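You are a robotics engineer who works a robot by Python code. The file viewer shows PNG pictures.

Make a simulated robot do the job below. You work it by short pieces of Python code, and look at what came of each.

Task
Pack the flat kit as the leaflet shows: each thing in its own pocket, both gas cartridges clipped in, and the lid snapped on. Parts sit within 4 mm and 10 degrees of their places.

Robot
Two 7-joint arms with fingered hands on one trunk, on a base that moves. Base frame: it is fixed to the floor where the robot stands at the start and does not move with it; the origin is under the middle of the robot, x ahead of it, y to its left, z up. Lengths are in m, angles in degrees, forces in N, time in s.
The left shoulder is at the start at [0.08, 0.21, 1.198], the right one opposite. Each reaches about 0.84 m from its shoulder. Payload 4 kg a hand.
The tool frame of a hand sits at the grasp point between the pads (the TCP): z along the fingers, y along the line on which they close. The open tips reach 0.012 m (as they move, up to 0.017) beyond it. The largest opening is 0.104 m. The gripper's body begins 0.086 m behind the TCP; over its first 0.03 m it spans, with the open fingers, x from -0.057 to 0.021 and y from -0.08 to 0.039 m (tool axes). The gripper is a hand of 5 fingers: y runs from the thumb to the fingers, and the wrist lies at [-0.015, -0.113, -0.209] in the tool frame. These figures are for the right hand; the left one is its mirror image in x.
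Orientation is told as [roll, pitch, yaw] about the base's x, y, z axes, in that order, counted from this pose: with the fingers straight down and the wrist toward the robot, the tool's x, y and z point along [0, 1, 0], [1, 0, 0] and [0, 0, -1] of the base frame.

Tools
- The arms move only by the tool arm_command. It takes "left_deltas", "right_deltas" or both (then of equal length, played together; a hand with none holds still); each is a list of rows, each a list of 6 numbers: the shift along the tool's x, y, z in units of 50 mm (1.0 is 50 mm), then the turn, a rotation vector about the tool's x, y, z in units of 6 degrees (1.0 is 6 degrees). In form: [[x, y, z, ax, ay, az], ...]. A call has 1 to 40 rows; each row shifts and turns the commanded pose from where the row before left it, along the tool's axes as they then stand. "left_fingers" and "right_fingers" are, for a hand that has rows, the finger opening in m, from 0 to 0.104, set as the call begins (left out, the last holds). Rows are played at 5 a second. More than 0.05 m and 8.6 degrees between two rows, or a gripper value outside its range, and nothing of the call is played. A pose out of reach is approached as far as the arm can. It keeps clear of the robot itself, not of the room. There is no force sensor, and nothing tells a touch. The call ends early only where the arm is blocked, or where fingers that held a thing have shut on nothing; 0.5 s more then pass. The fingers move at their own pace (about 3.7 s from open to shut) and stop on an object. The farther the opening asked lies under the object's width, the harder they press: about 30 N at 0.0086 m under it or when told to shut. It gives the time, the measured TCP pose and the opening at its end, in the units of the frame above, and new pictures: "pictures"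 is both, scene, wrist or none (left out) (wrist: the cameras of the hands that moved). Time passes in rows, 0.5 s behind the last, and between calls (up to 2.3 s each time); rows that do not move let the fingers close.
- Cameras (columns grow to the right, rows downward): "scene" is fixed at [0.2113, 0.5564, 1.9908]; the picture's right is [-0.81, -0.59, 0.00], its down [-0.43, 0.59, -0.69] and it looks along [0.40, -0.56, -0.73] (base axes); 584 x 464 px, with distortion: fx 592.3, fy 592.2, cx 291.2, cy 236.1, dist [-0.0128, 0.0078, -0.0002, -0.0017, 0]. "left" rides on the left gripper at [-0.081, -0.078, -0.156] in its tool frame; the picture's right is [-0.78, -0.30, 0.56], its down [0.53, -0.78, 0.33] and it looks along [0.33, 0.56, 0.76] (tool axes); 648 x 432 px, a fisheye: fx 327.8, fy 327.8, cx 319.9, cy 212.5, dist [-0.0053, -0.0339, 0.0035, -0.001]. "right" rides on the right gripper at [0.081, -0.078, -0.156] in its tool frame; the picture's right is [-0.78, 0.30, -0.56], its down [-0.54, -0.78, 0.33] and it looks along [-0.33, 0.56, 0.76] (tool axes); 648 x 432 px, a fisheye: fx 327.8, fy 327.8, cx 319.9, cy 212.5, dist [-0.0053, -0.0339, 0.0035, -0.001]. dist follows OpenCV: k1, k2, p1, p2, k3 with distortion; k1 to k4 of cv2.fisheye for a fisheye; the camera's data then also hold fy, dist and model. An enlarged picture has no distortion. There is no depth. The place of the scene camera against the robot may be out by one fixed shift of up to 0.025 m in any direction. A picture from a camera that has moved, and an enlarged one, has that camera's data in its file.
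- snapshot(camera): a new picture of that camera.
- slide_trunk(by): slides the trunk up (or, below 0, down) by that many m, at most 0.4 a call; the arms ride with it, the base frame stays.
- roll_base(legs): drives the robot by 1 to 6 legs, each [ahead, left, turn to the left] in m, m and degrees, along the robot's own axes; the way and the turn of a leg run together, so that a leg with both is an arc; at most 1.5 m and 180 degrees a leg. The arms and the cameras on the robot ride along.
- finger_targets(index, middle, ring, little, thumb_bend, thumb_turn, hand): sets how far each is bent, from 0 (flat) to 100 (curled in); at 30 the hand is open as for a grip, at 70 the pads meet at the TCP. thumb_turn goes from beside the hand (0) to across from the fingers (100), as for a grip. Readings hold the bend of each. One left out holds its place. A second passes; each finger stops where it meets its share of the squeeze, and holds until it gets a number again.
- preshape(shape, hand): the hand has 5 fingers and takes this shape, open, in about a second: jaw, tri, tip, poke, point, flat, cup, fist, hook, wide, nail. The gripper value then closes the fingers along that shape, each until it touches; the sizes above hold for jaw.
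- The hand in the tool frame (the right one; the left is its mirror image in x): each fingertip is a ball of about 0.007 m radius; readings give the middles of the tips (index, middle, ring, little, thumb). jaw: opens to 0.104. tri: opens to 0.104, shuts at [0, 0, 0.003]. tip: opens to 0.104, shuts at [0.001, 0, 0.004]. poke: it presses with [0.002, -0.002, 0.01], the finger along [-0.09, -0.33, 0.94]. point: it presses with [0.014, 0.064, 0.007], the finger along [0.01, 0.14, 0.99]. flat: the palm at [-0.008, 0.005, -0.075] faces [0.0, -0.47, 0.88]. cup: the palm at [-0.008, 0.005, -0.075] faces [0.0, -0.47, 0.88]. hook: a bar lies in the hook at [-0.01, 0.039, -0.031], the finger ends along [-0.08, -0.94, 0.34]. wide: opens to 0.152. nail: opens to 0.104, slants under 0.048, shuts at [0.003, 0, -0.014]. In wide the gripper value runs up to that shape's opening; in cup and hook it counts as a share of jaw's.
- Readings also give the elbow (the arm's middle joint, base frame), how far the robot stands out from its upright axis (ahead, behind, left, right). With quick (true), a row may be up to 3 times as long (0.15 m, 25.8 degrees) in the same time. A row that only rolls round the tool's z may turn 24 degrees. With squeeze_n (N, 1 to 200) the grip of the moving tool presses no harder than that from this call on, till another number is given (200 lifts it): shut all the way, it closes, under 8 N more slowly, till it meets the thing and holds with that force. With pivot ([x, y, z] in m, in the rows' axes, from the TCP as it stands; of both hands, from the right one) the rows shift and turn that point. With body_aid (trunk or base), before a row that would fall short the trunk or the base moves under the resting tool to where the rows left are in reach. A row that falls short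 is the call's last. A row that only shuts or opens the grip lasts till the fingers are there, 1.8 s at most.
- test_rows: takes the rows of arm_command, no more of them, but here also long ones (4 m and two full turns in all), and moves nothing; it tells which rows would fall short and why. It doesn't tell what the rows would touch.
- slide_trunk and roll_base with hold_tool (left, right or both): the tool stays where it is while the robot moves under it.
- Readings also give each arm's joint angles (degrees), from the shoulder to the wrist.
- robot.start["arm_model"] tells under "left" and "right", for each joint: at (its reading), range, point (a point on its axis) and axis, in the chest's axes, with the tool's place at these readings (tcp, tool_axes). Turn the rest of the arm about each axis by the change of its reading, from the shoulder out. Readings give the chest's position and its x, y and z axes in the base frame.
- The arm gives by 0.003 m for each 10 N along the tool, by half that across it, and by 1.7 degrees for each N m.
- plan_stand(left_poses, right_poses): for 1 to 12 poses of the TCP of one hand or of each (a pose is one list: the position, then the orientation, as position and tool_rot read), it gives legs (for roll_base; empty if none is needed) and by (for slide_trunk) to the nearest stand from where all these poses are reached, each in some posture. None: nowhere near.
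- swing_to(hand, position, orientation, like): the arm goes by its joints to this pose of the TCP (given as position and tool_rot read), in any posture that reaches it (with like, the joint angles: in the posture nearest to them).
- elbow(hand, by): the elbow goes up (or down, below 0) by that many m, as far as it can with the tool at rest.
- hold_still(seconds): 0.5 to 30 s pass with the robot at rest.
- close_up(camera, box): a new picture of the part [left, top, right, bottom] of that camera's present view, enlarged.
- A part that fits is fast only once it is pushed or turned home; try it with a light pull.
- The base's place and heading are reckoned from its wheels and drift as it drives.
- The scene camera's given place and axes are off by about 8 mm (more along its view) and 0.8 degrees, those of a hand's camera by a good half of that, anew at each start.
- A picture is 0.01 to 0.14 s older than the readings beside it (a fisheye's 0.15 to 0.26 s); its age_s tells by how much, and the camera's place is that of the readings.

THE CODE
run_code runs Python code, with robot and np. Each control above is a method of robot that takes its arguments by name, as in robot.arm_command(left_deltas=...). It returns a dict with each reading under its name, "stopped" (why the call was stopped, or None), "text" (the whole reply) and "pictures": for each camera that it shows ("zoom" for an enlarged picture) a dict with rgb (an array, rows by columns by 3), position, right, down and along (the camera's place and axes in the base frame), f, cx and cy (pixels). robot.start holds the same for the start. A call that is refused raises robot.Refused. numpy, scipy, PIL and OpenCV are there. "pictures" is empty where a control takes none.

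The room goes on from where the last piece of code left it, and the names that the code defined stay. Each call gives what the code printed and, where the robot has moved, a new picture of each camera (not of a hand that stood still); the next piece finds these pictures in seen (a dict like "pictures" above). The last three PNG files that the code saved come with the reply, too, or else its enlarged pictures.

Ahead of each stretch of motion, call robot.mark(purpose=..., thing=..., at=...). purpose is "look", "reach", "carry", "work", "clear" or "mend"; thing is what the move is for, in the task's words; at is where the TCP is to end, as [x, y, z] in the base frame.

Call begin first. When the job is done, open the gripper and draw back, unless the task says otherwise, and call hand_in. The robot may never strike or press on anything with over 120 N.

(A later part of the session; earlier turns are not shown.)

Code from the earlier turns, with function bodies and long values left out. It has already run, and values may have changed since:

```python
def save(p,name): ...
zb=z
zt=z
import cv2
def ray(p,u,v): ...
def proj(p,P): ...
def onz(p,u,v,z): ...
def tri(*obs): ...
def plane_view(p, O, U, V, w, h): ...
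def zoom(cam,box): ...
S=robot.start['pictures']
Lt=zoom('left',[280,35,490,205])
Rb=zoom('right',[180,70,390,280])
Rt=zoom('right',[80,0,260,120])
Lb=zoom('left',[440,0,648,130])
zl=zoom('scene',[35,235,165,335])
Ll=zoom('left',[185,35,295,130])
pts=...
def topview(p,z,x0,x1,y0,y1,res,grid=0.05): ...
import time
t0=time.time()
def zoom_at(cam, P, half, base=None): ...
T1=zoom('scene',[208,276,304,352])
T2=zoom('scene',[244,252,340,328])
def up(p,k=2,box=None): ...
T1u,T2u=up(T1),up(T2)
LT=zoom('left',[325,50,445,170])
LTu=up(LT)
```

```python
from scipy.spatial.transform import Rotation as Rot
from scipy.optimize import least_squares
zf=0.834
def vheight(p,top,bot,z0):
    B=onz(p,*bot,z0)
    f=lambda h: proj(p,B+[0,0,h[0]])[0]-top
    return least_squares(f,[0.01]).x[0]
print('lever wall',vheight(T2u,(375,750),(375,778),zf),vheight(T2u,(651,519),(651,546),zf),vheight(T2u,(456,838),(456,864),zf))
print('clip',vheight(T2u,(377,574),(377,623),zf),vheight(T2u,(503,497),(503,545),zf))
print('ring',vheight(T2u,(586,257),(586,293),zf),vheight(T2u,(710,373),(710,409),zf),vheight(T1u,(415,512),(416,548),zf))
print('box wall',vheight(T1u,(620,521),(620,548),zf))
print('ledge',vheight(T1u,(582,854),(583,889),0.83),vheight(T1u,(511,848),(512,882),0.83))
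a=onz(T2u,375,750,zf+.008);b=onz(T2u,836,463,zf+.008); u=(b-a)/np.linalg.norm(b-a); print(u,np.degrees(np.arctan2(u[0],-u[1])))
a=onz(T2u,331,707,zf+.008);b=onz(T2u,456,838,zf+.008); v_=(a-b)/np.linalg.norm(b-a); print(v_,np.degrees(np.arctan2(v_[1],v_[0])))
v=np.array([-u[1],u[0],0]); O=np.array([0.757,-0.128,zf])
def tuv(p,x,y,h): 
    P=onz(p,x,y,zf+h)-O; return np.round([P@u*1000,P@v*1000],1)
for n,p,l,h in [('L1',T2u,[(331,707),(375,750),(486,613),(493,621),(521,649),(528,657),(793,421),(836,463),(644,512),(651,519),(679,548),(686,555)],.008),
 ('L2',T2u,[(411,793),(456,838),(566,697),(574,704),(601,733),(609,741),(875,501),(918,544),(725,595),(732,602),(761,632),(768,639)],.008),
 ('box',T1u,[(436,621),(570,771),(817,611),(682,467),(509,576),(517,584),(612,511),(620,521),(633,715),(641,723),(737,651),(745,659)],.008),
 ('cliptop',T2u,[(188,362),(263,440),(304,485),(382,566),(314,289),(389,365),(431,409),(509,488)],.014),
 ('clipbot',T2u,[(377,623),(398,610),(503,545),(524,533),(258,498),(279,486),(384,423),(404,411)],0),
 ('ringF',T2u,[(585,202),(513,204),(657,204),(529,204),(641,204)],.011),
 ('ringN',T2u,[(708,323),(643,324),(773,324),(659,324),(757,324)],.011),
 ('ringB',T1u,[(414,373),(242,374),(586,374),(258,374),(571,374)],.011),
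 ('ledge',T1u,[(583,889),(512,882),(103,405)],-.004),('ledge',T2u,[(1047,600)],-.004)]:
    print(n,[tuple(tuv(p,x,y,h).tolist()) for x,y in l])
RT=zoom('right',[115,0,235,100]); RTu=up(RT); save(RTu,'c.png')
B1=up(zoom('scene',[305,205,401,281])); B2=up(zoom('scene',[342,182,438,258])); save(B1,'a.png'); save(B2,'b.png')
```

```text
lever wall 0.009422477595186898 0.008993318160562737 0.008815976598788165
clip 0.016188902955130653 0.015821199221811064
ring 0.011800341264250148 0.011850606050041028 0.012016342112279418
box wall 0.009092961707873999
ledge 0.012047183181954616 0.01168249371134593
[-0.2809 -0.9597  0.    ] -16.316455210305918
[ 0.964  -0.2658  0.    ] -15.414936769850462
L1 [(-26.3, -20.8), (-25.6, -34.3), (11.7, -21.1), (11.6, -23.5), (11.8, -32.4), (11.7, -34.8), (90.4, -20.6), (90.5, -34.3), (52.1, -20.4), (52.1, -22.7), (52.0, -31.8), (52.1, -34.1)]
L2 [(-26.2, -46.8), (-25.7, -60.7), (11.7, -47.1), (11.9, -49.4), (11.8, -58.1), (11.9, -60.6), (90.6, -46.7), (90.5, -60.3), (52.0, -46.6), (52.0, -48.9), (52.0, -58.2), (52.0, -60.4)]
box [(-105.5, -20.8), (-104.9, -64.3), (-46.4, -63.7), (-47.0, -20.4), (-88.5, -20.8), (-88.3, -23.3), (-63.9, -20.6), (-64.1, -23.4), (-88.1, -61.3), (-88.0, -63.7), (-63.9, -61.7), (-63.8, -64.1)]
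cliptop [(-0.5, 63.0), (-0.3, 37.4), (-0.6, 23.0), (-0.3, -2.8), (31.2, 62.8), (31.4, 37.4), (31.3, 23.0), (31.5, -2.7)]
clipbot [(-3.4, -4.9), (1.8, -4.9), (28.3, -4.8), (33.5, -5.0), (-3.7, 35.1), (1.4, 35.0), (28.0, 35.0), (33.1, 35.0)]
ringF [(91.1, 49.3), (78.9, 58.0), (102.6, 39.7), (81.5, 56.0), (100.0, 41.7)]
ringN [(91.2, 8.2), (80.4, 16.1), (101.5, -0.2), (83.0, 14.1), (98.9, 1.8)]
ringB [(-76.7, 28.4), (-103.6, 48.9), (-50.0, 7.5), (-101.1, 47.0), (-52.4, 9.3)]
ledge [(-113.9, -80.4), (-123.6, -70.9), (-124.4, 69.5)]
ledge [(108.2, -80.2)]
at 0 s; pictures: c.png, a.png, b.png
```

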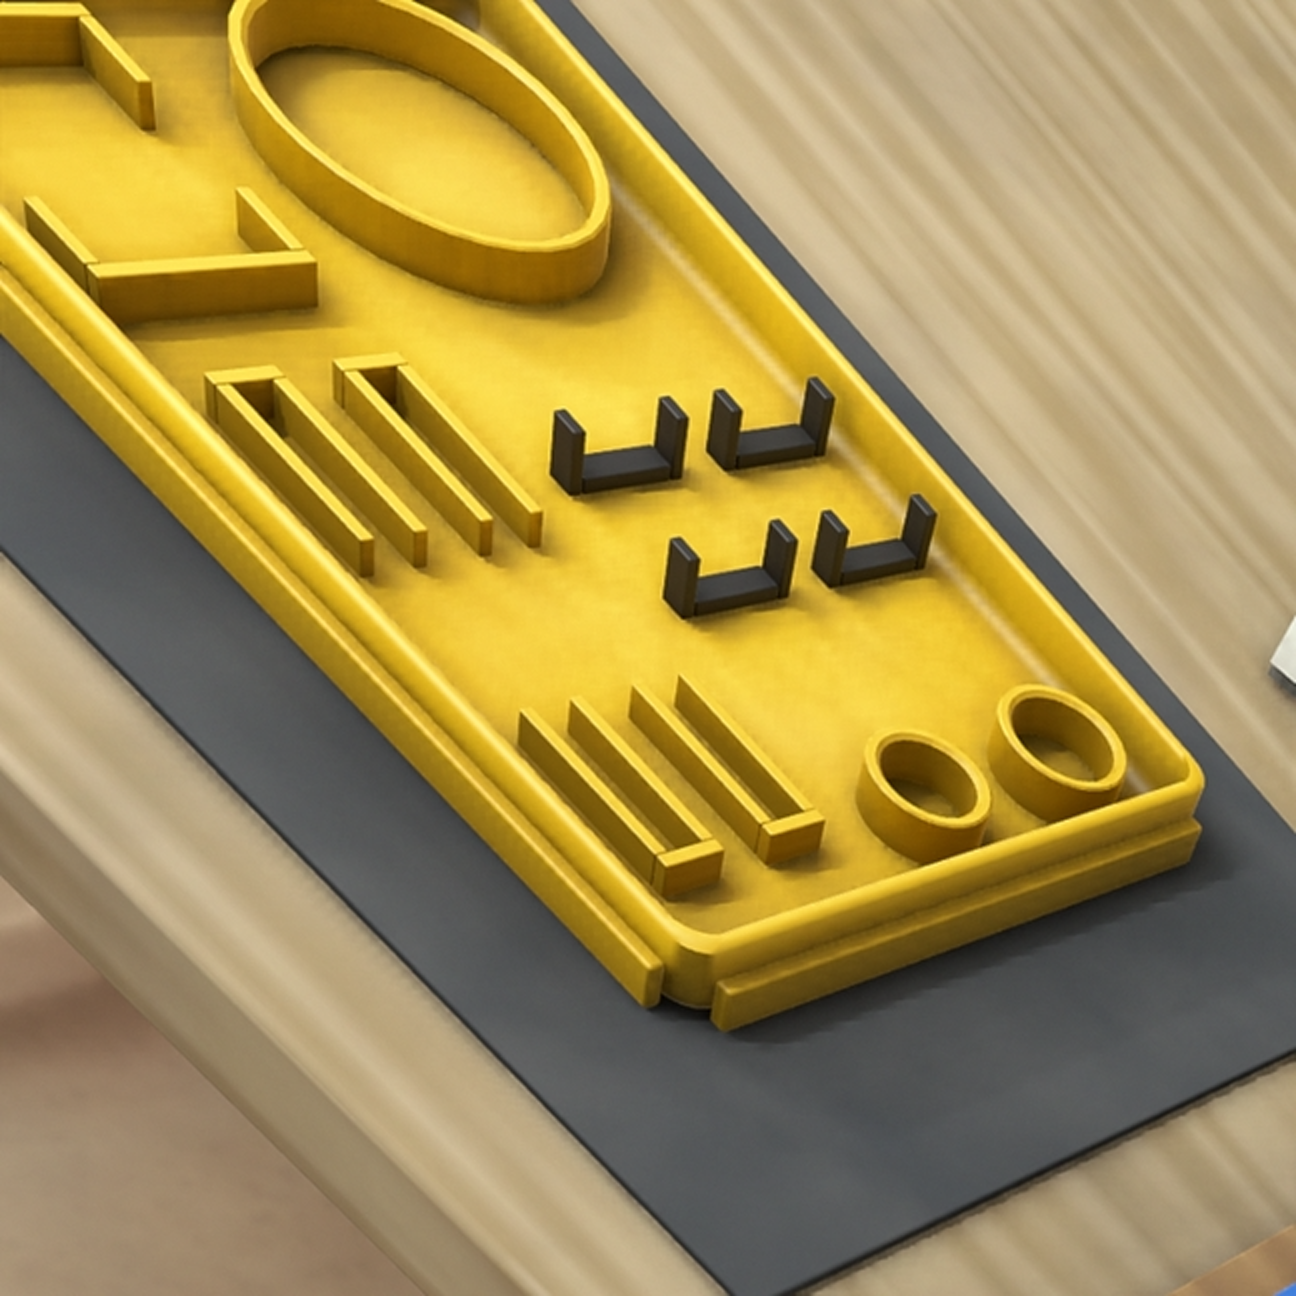

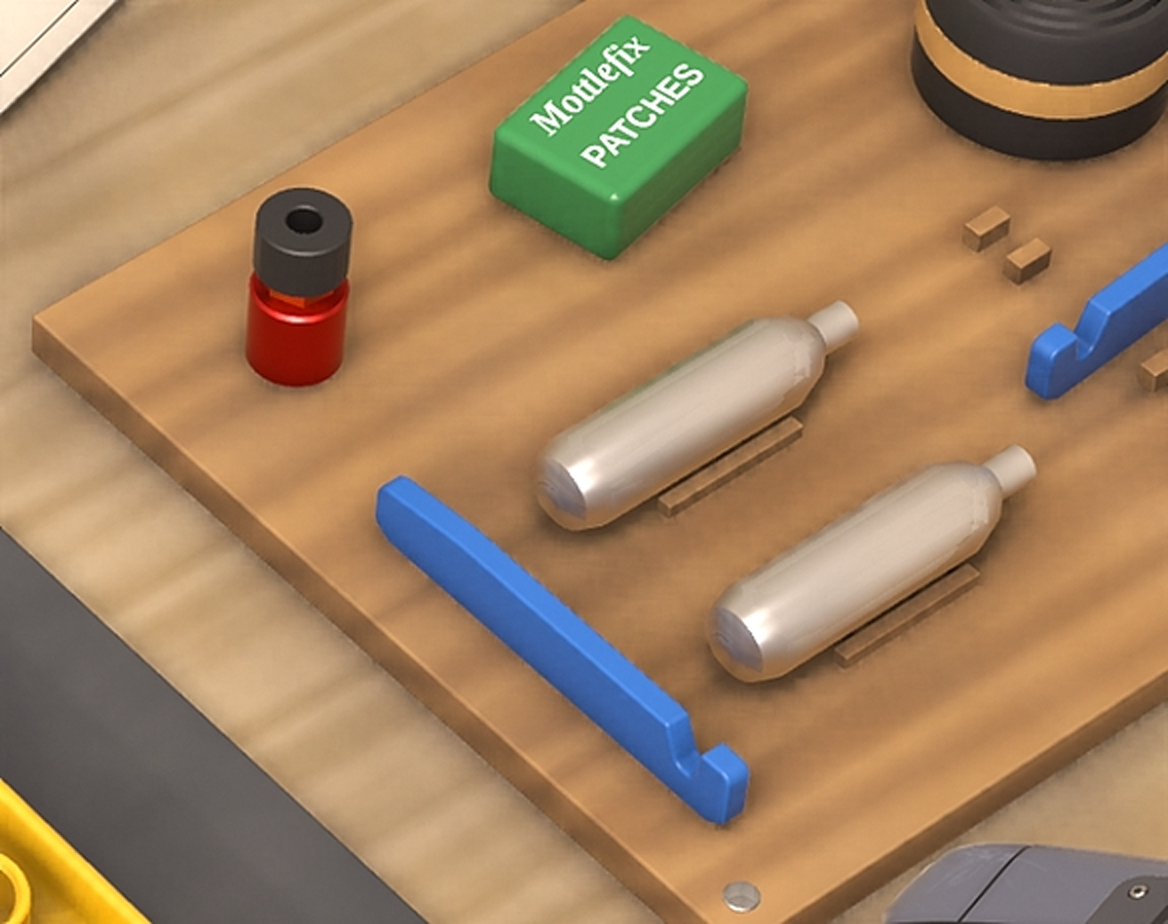

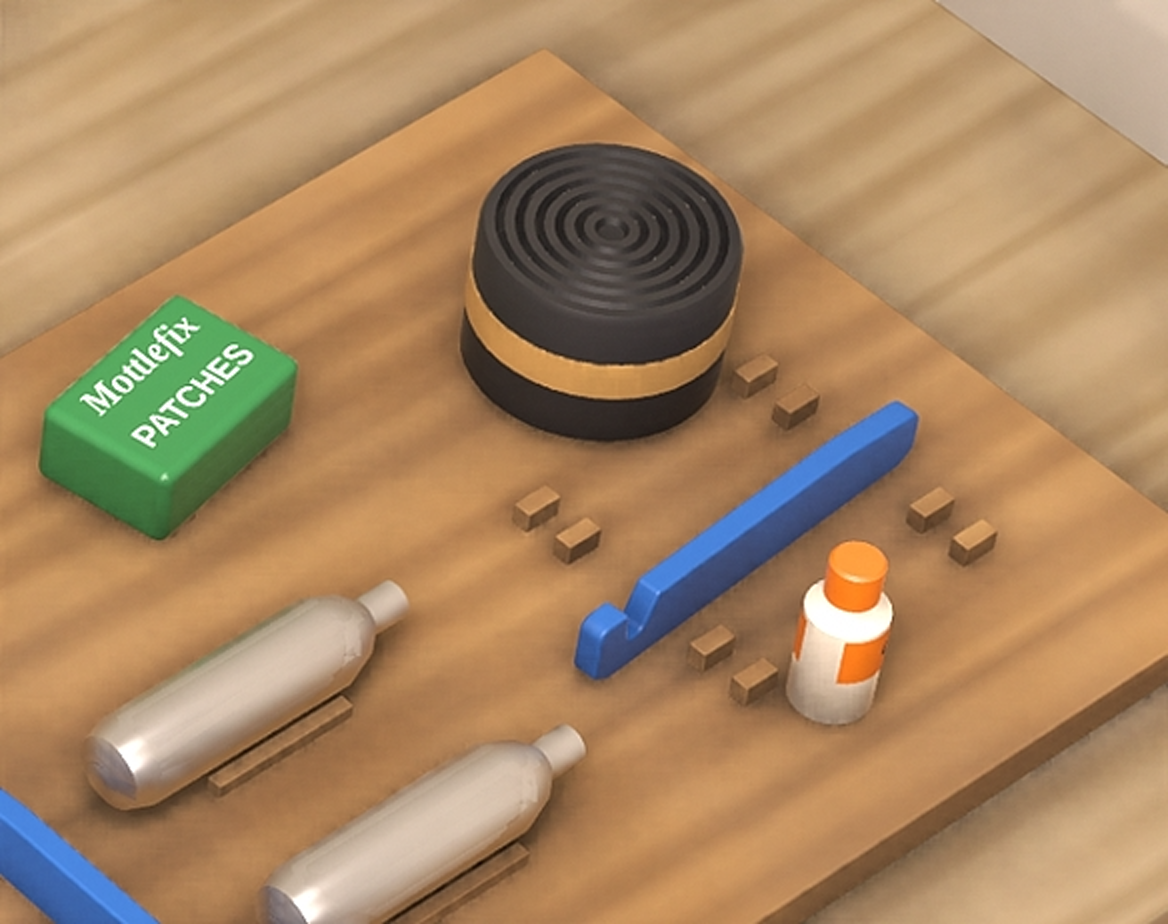

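```python
from scipy.ndimage import map_coordinates, gaussian_filter
TP=dict(lu=35.0,lv1=-27.3,lv2=-53.3,lL=58.3,lW=6.9,lg=20.1,wt=2.4,lh=9.0,bu=-73.2,bv=-42.0,bL=29.3,bW=21.7,bg=12.1,
        cu=18.0,cd=15.9,cv1=50.3,cv2=10.3,cw=2.8,co=14.3,ci=11.4,ch=16.0,Fu=93.9,Fv=49.3,Fr=15.0,Nu=93.9,Nv=8.3,Nr=13.4,Bu=-74.,Bv=28.5,Br=34.0,rh=12.0,
        eU=121.3,eV=80.0,eu=111.0,ev=70.2,e0=-4.0,e1=8.0)
def tray_boxes(T):
    B=[];t=T['wt']
    def pocket(u,v,L,W,g,h):
        for s in(-1,1):
            a,b=sorted([u+s*g,u+s*L])
            B.append(('w',a,b,v-W,v-W+t,0,h));B.append(('w',a,b,v+W-t,v+W,0,h))
            a,b=sorted([u+s*(L-t),u+s*L]);B.append(('w',a,b,v-W,v+W,0,h))
    pocket(T['lu'],T['lv1'],T['lL'],T['lW'],T['lg'],T['lh']);pocket(T['lu'],T['lv2'],T['lL'],T['lW'],T['lg'],T['lh'])
    pocket(T['bu'],T['bv'],T['bL'],T['bW'],T['bg'],T['lh'])
    for v in(T['cv1'],T['cv2']):
        for u in(T['cu']-T['cd'],T['cu']+T['cd']):
            B.append(('c',u-T['cw'],u+T['cw'],v-T['co'],v-T['ci'],0,T['ch']));B.append(('c',u-T['cw'],u+T['cw'],v+T['ci'],v+T['co'],0,T['ch']))
            B.append(('o',u-T['cw'],u+T['cw'],v-T['ci'],v+T['ci'],0,3))
    for s in(-1,1):
        a,b=sorted([s*T['eV'],s*(T['eV']-3.5)]);B.append(('e',-T['eu'],T['eu'],a,b,T['e0'],T['e1']))
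        a,b=sorted([s*T['eU'],s*(T['eU']-3.5)]);B.append(('e',a,b,-T['ev'],T['ev'],T['e0'],T['e1']))
        a,b=sorted([s*77,s*72]);B.append(('o',-116,116,a,b,-4,19))
        a,b=sorted([s*118,s*113]);B.append(('o',a,b,-75,75,-4,19))
    return B
def tray_samples(T):
    # point, tangent, face normal, into-face direction, kind (mm)
    P=[];Tn=[];N=[];D=[];K=[]
    for bi,(k,u0,u1,v0,v1,w0,w1) in enumerate(tray_boxes(T)):
        if k=='o':continue
        _,U0,U1,V0,V1,W0,W1=BOX0[bi]
        for (a,b,n,L) in [((u0,v0),(u1,v0),(0,-1,0),U1-U0),((u0,v1),(u1,v1),(0,1,0),U1-U0),((u0,v0),(u0,v1),(-1,0,0),V1-V0),((u1,v0),(u1,v1),(1,0,0),V1-V0)]:
            a=np.array(a);b=np.array(b);d=np.append((b-a)/np.linalg.norm(b-a),0)
            m=max(1,int(L/(8 if k=='e' else 4)))
            for s in (np.arange(m)+.5)/m:
                q=a+(b-a)*s
                if k!='c': P.append([*q,w1]);Tn.append(d);N.append(n);D.append([0,0,-1]);K.append(0)
                P.append([*q,w0]);Tn.append(d);N.append(n);D.append([0,0,1] if k!='e' else [0,0,-1]);K.append(1 if k=='w' else 2)
            if k=='c' or (k=='w' and L>20):
                for s in((.25,.5,.75) if k=='c' else (.5,)):
                    for q,dd in((a,d),(b,-d)):
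                        P.append([*q,w0+(w1-w0)*s]);Tn.append([0,0,1]);N.append(n);D.append(dd);K.append(3 if k=='c' else 4)
            if k=='c':
                q=(a+b)/2;P.append([*q,w1]);Tn.append(d);N.append(-np.array(n));D.append(-np.array(n));K.append(3)
    for c,m in(('F',20),('N',20),('B',40)):
        for a in np.arange(m)*2*np.pi/m:
            e=np.array([np.cos(a),np.sin(a),0]);d=np.array([-e[1],e[0],0])
            for r,n in((T[c+'r'],e),(T[c+'r']-T['wt'],-e)):
                q=np.array([T[c+'u'],T[c+'v'],0])+e*r
                P.append(q+[0,0,T['rh']-0.4]);Tn.append(d);N.append(n);D.append([0,0,-1]);K.append(0)
                P.append(q);Tn.append(d);N.append(n);D.append([0,0,1]);K.append(1)
    return [np.array(x,float) for x in(P,Tn,N,D,K)]
BOX0=tray_boxes(TP)
def occluded(P,C,T,extra=()):
    d=C-P;d/=np.linalg.norm(d,axis=1)[:,None];o=P+d*0.6;occ=np.zeros(len(P),bool)
    for b in list(tray_boxes(T))+list(extra):
        lo=np.array(b[1::2]);hi=np.array(b[2::2])
        t1=(lo-o)/d;t2=(hi-o)/d
        tn=np.minimum(t1,t2).max(1);tf=np.maximum(t1,t2).min(1)
        occ|=(tf>np.maximum(tn,0))
    for s in np.arange(0,30,0.7):
        q=o+d*s
        for c in 'FNB':
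            r=np.hypot(q[:,0]-T[c+'u'],q[:,1]-T[c+'v'])
            occ|=(r<T[c+'r'])&(r>T[c+'r']-T['wt'])&(q[:,2]<T['rh']-.4)
    return occ
def Tm(R,t):
    M=np.eye(4);M[:3,:3]=R;M[:3,3]=t;return M
def dT(x): return Tm(Rot.from_rotvec(x[3:6]).as_matrix(),x[:3])
def ap(M,P): return np.asarray(P,float)@M[:3,:3].T+M[:3,3]
inv=np.linalg.inv
def camT(p):
    R=np.stack([p['right'],p['down'],p['along']],1);U,_,Vt=np.linalg.svd(R);return Tm(U@Vt,p['position'])
def withT(p,M):
    q=dict(p);q['right'],q['down'],q['along'],q['position']=M[:3,0],M[:3,1],M[:3,2],M[:3,3];return q
def yawT(x,y,z,psi): # u right, v ahead; psi in deg = heading of v
    return Tm(Rot.from_euler('z',psi-90,degrees=True).as_matrix(),[x,y,z])
def find_edges(p,P,Tn,D,rng,thr=4,chan=None):
    # p posed in the frame of P (m). D points to the darker side. returns target px, normals, strength
    a=proj(p,P);t=proj(p,P+Tn*1e-4)-a;t/=np.linalg.norm(t,axis=1)[:,None];n=np.stack([-t[:,1],t[:,0]],1)
    dd=proj(p,P+D*1e-4)-a;n*=-np.sign((dd*n).sum(1))[:,None]
    g=gaussian_filter(p['rgb'].astype(float)@np.array(chan if chan is not None else [.5,.5,0]),0.7)
    sc=p['f']/np.linalg.norm(P-p['position'],axis=1).mean()
    R=max(1.5,rng*sc);s=np.arange(-R-.5,R+.51,.25)
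    Q=a[:,None]+n[:,None]*s[None,:,None]
    I=map_coordinates(g,[Q[...,1],Q[...,0]],order=3,mode='nearest')
    G=(I[:,4:]-I[:,:-4]);ss=s[2:-2];k=G.argmax(1);st=G.max(1)
    H,W=g.shape
    ok=(st>thr)&(k>0)&(k<len(ss)-1)&(a[:,0]>R+2)&(a[:,1]>R+2)&(a[:,0]<W-R-3)&(a[:,1]<H-R-3)
    return a+n*ss[k][:,None],n,st,ok
def tray_meas(p,M,T,rng,extra=(),smp=None):
    P,Tn,N,D,K=smp if smp is not None else tray_samples(T);q=withT(p,M);C=M[:3,3]*1000
    d=C-P;d/=np.linalg.norm(d,axis=1)[:,None]
    vis=((d*N).sum(1)>0.12)&~occluded(P+N*0.05*(K!=3)[:,None],C,T,extra)
    tg,n,st,ok=find_edges(q,P/1000,Tn,D,rng)
    b=np.clip(np.round(tg+n*2).astype(int),0,[p['rgb'].shape[1]-1,p['rgb'].shape[0]-1]);c=p['rgb'][b[:,1],b[:,0]].astype(float)
    yel=(c[:,0]>90)&(c[:,2]<0.5*c[:,0])
    ok&=vis&yel&((K!=3)|(st>18))
    i=np.where(ok)[0];w=np.where(K[i]==1,0.4,1.0)*np.minimum(1,st[i]/12)
    return i,tg[i],n[i],w
def pnp(p,M0,P,uv):
    r=least_squares(lambda x:(proj(withT(p,M0@dT(x)),P)-uv).ravel(),np.zeros(6),loss='soft_l1');return M0@dT(r.x),np.sqrt(np.mean(r.fun**2))
def keyP(T):
    K=[]
    for v in(T['lv1'],T['lv2']):
        K+=[[T['lu']-T['lL'],v+T['lW'],9],[T['lu']-T['lL'],v-T['lW'],9],[T['lu']+T['lL'],v+T['lW'],9],[T['lu']+T['lL'],v-T['lW'],9]]
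    K+=[[T['bu']+T['bL'],T['bv']+T['bW'],9],[T['bu']+T['bL'],T['bv']-T['bW'],9]]
    for u in(T['cu']-T['cd'],T['cu']+T['cd']):
        for v in(T['cv1']+12.85,T['cv1']-12.85,T['cv2']+12.85,T['cv2']-12.85):K.append([u,v,16])
    K+=[[T['Fu'],T['Fv'],12],[T['Nu'],T['Nv'],12]]
    return np.array(K)/1000
uvS=[(331,707),(375,750),(793,421),(836,463),(411,793),(456,838),(875,501),(918,544),(246,759),(379,903),(188,362),(263,440),(304,485),(382,566),(314,289),(389,365),(431,409),(509,488),(585,202),(708,323)]
uvL=[(234,944),(246,1002),(863,628),(885,692),(251,1057),(263,1121),(900,747),(921,816),(135,991),(162,1183),(281,521),(299,622),(310,679),(330,787),(433,432),(457,535),(469,591),(493,702),(770,318),(823,489)]
uvR=[(402,352),(333,359),(825,822),(771,835),(276,365),(205,373),(723,853),(665,868),(317,262),(100,277),(818,384),(724,396),(671,403),(566,415),(920,501),(830,517),(781,527),(681,545),(1060,741),(926,781)]
TW0=yawT(0.7575,-0.125,0.834,-16.3)
Mv={}
for n,p,uv in(('S',T2u,uvS),('L',LTu,uvL),('R',RTu,uvR)):
    Mv[n],e=pnp(p,inv(TW0)@camT(p),keyP(TP),np.array(uv,float));W=camT(p)@inv(Mv[n]);print(n,e,W[:3,3],Rot.from_matrix(W[:3,:3]).as_euler('xyz',degrees=True))
LT2=zoom('left',[285,85,385,185]);RT2=zoom('right',[85,0,165,60])
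views=[('S',T1),('S',T2),('L',LT),('L',LT2),('R',RT),('R',RT2)]
free=[k for k in TP if k not in('cv1','cv2','cu')]
for rng in(.0012,.0008,.0006):
    ms=[tray_meas(p,Mv[n],TP,rng) for n,p in views]
    def res(x):
        T=dict(TP)
        for k,d in zip(free,x[18:]):T[k]+=d
        P=tray_samples(T)[0]/1000;o=[]
        for (n,p),(i,tg,nn,w) in zip(views,ms):
            j='SLR'.index(n);o.append(((proj(withT(p,dT(x[6*j:6*j+6])@Mv[n]),P[i])-tg)*nn).sum(1)*w)
        return np.concatenate(o+[x[18:]*0.3])
    r=least_squares(res,np.zeros(18+len(free)),loss='soft_l1',f_scale=.3,x_scale=[.001]*18+[1]*len(free),max_nfev=8)
    for k,d in zip(free,r.x[18:]):TP[k]+=d
    for j,n in enumerate('SLR'):Mv[n]=dT(r.x[6*j:6*j+6])@Mv[n]
    print([len(m[0]) for m in ms],np.sqrt(np.mean(r.fun**2)))
print({k:round(float(x),2) for k,x in TP.items()})
for n,p in(('S',T2),('L',LT),('R',RT)):
    W=camT(p)@inv(Mv[n]);print(n,W[:3,3],Rot.from_matrix(W[:3,:3]).as_euler('xyz',degrees=True))
def draw_pts(p,P,col=(255,0,255),r=1,im=None):
    im=p['rgb'].copy() if im is None else im
    for x,y in proj(p,P):
        if abs(x)<5000 and abs(y)<5000: cv2.circle(im,(int(round(x*16)),int(round(y*16))),int(r*16),col,-1,cv2.LINE_AA,4)
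    return im
SMP=tray_samples(TP)
save(draw_pts(withT(LTu,Mv['L']),SMP[0][ms[2][0]]/1000,r=2),'a.png')
```

```text
S 0.8745811113675629 [ 0.7583 -0.1265  0.8308] [  -0.3452   -0.1452 -106.2934]
L 1.850612181715165 [ 0.7617 -0.1165  0.8344] [  -0.7991    0.0395 -104.8586]
R 1.9255638169148992 [ 0.7581 -0.1165  0.8263] [  -0.4878    1.4346 -104.9089]
[385, 404, 347, 286, 329, 262] 0.4536453771984571
[392, 407, 346, 284, 380, 289] 0.3669863879032712
[391, 403, 342, 272, 389, 290] 0.29055477750300396
{'lu': 34.94, 'lv1': -26.95, 'lv2': -52.88, 'lL': 58.45, 'lW': 6.93, 'lg': 20.03, 'wt': 2.51, 'lh': 8.68, 'bu': -73.76, 'bv': -41.21, 'bL': 29.4, 'bW': 21.49, 'bg': 12.34, 'cu': 18.0, 'cd': 15.9, 'cv1': 50.3, 'cv2': 10.3, 'cw': 2.88, 'co': 14.18, 'ci': 11.6, 'ch': 15.07, 'Fu': 93.51, 'Fv': 49.05, 'Fr': 14.28, 'Nu': 93.5, 'Nv': 8.06, 'Nr': 12.78, 'Bu': -73.54, 'Bv': 29.07, 'Br': 33.41, 'rh': 12.32, 'eU': 121.62, 'eV': 79.91, 'eu': 111.52, 'ev': 69.93, 'e0': -2.74, 'e1': 7.8}
S [ 0.7566 -0.1242  0.8347] [  -0.026     0.2021 -106.0952]
L [ 0.7613 -0.1165  0.8352] [  -0.0473   -0.1958 -104.9615]
R [ 0.7531 -0.1197  0.8309] [  -0.5527    0.2996 -105.4355]
at 0 s; pictures: a.png
```

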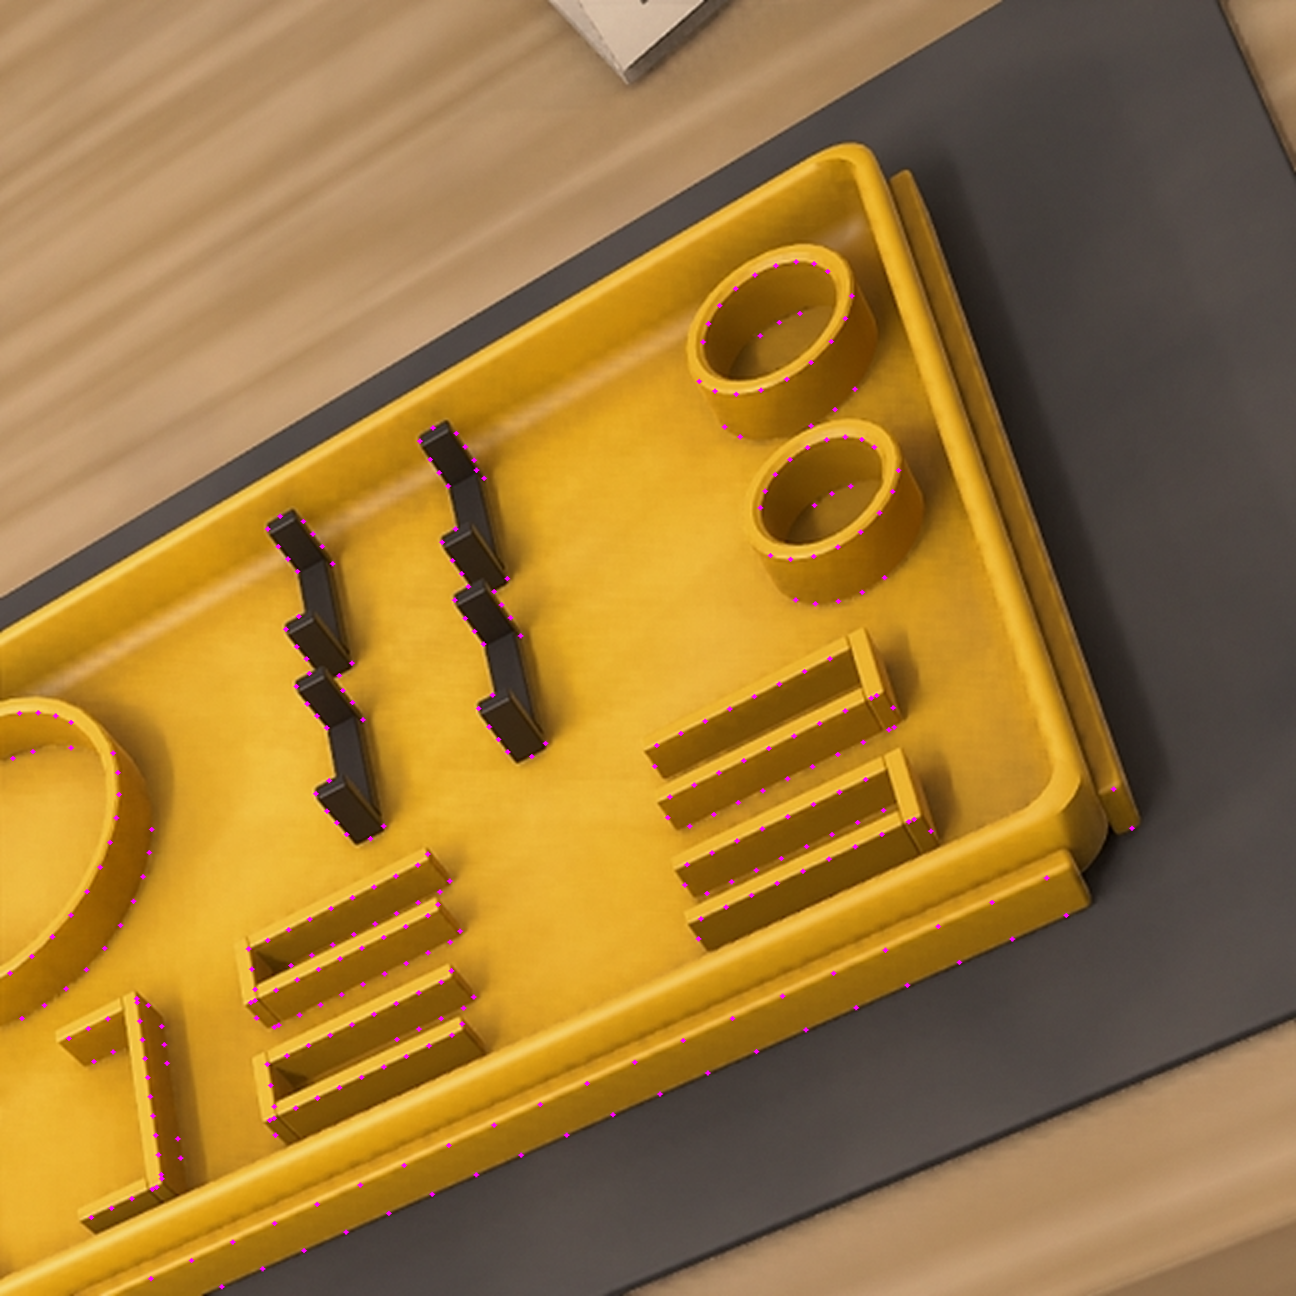

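```python
RB1=up(zoom('right',[190,70,340,200])); RB2=up(zoom('right',[255,150,385,280])); LB1=up(zoom('left',[450,0,570,115])); LB2=up(zoom('left',[535,0,648,85]))
save(RB1,'a.png');save(RB2,'b.png');save(LB1,'c.png')
s=lambda p:withT(p,Mv['S']); l=lambda p:withT(p,Mv['L']); rr=lambda p:withT(p,Mv['R'])
print('screwL',tri((s(B1),740,896),(rr(Rb),77,201),(l(Lb),141,604)))
print('screwR',tri((s(zb),531,220),(rr(Rb),470,610),(l(Lb),587,407)))
print('infl',tri((s(B1),304,220),(rr(Rb),361,66),(l(Lb),110,465)))
print('glue',tri((s(B2),858,561),(rr(Rb),418,425),(l(Lb),398,426)))
print('tube',tri((s(B2),611,229),(l(Lb),366,339)))
print('lid handle',tri((s(zl),279,168),(l(Ll),290,329)))
print('matFR',tri((s(zt),384,7),(l(Lt),447,114),(rr(Rt),634,446)))
```

```text
screwL (array([ 0.2232, -0.0854,  0.0052]), [3.3808047025473e-05, 0.0001117535917492549, 0.0001299653316054818])
screwR (array([ 0.503 , -0.0837,  0.0039]), [0.00010829362938902096, 0.0002156020508478878, 0.00011168458358672872])
infl (array([0.2511, 0.0879, 0.0475]), [0.0004890719447051507, 0.0008269881900505032, 0.0008707187574001906])
glue (array([ 0.4092, -0.0588,  0.0472]), [0.0008103305078880444, 0.0007032220730760305, 0.0001425125083963391])
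tube (array([0.4451, 0.0521, 0.0438]), [0.00030704121270985806, 0.00030704121271004807])
lid handle (array([-0.3051,  0.3087,  0.0497]), [8.570337831631425e-05, 8.57033783164816e-05])
matFR (array([ 0.1735,  0.1085, -0.0054]), [0.0005103692408906808, 0.0008187470824158571, 0.00045364360054527686])
at 0 s; pictures: a.png, b.png, c.png
```

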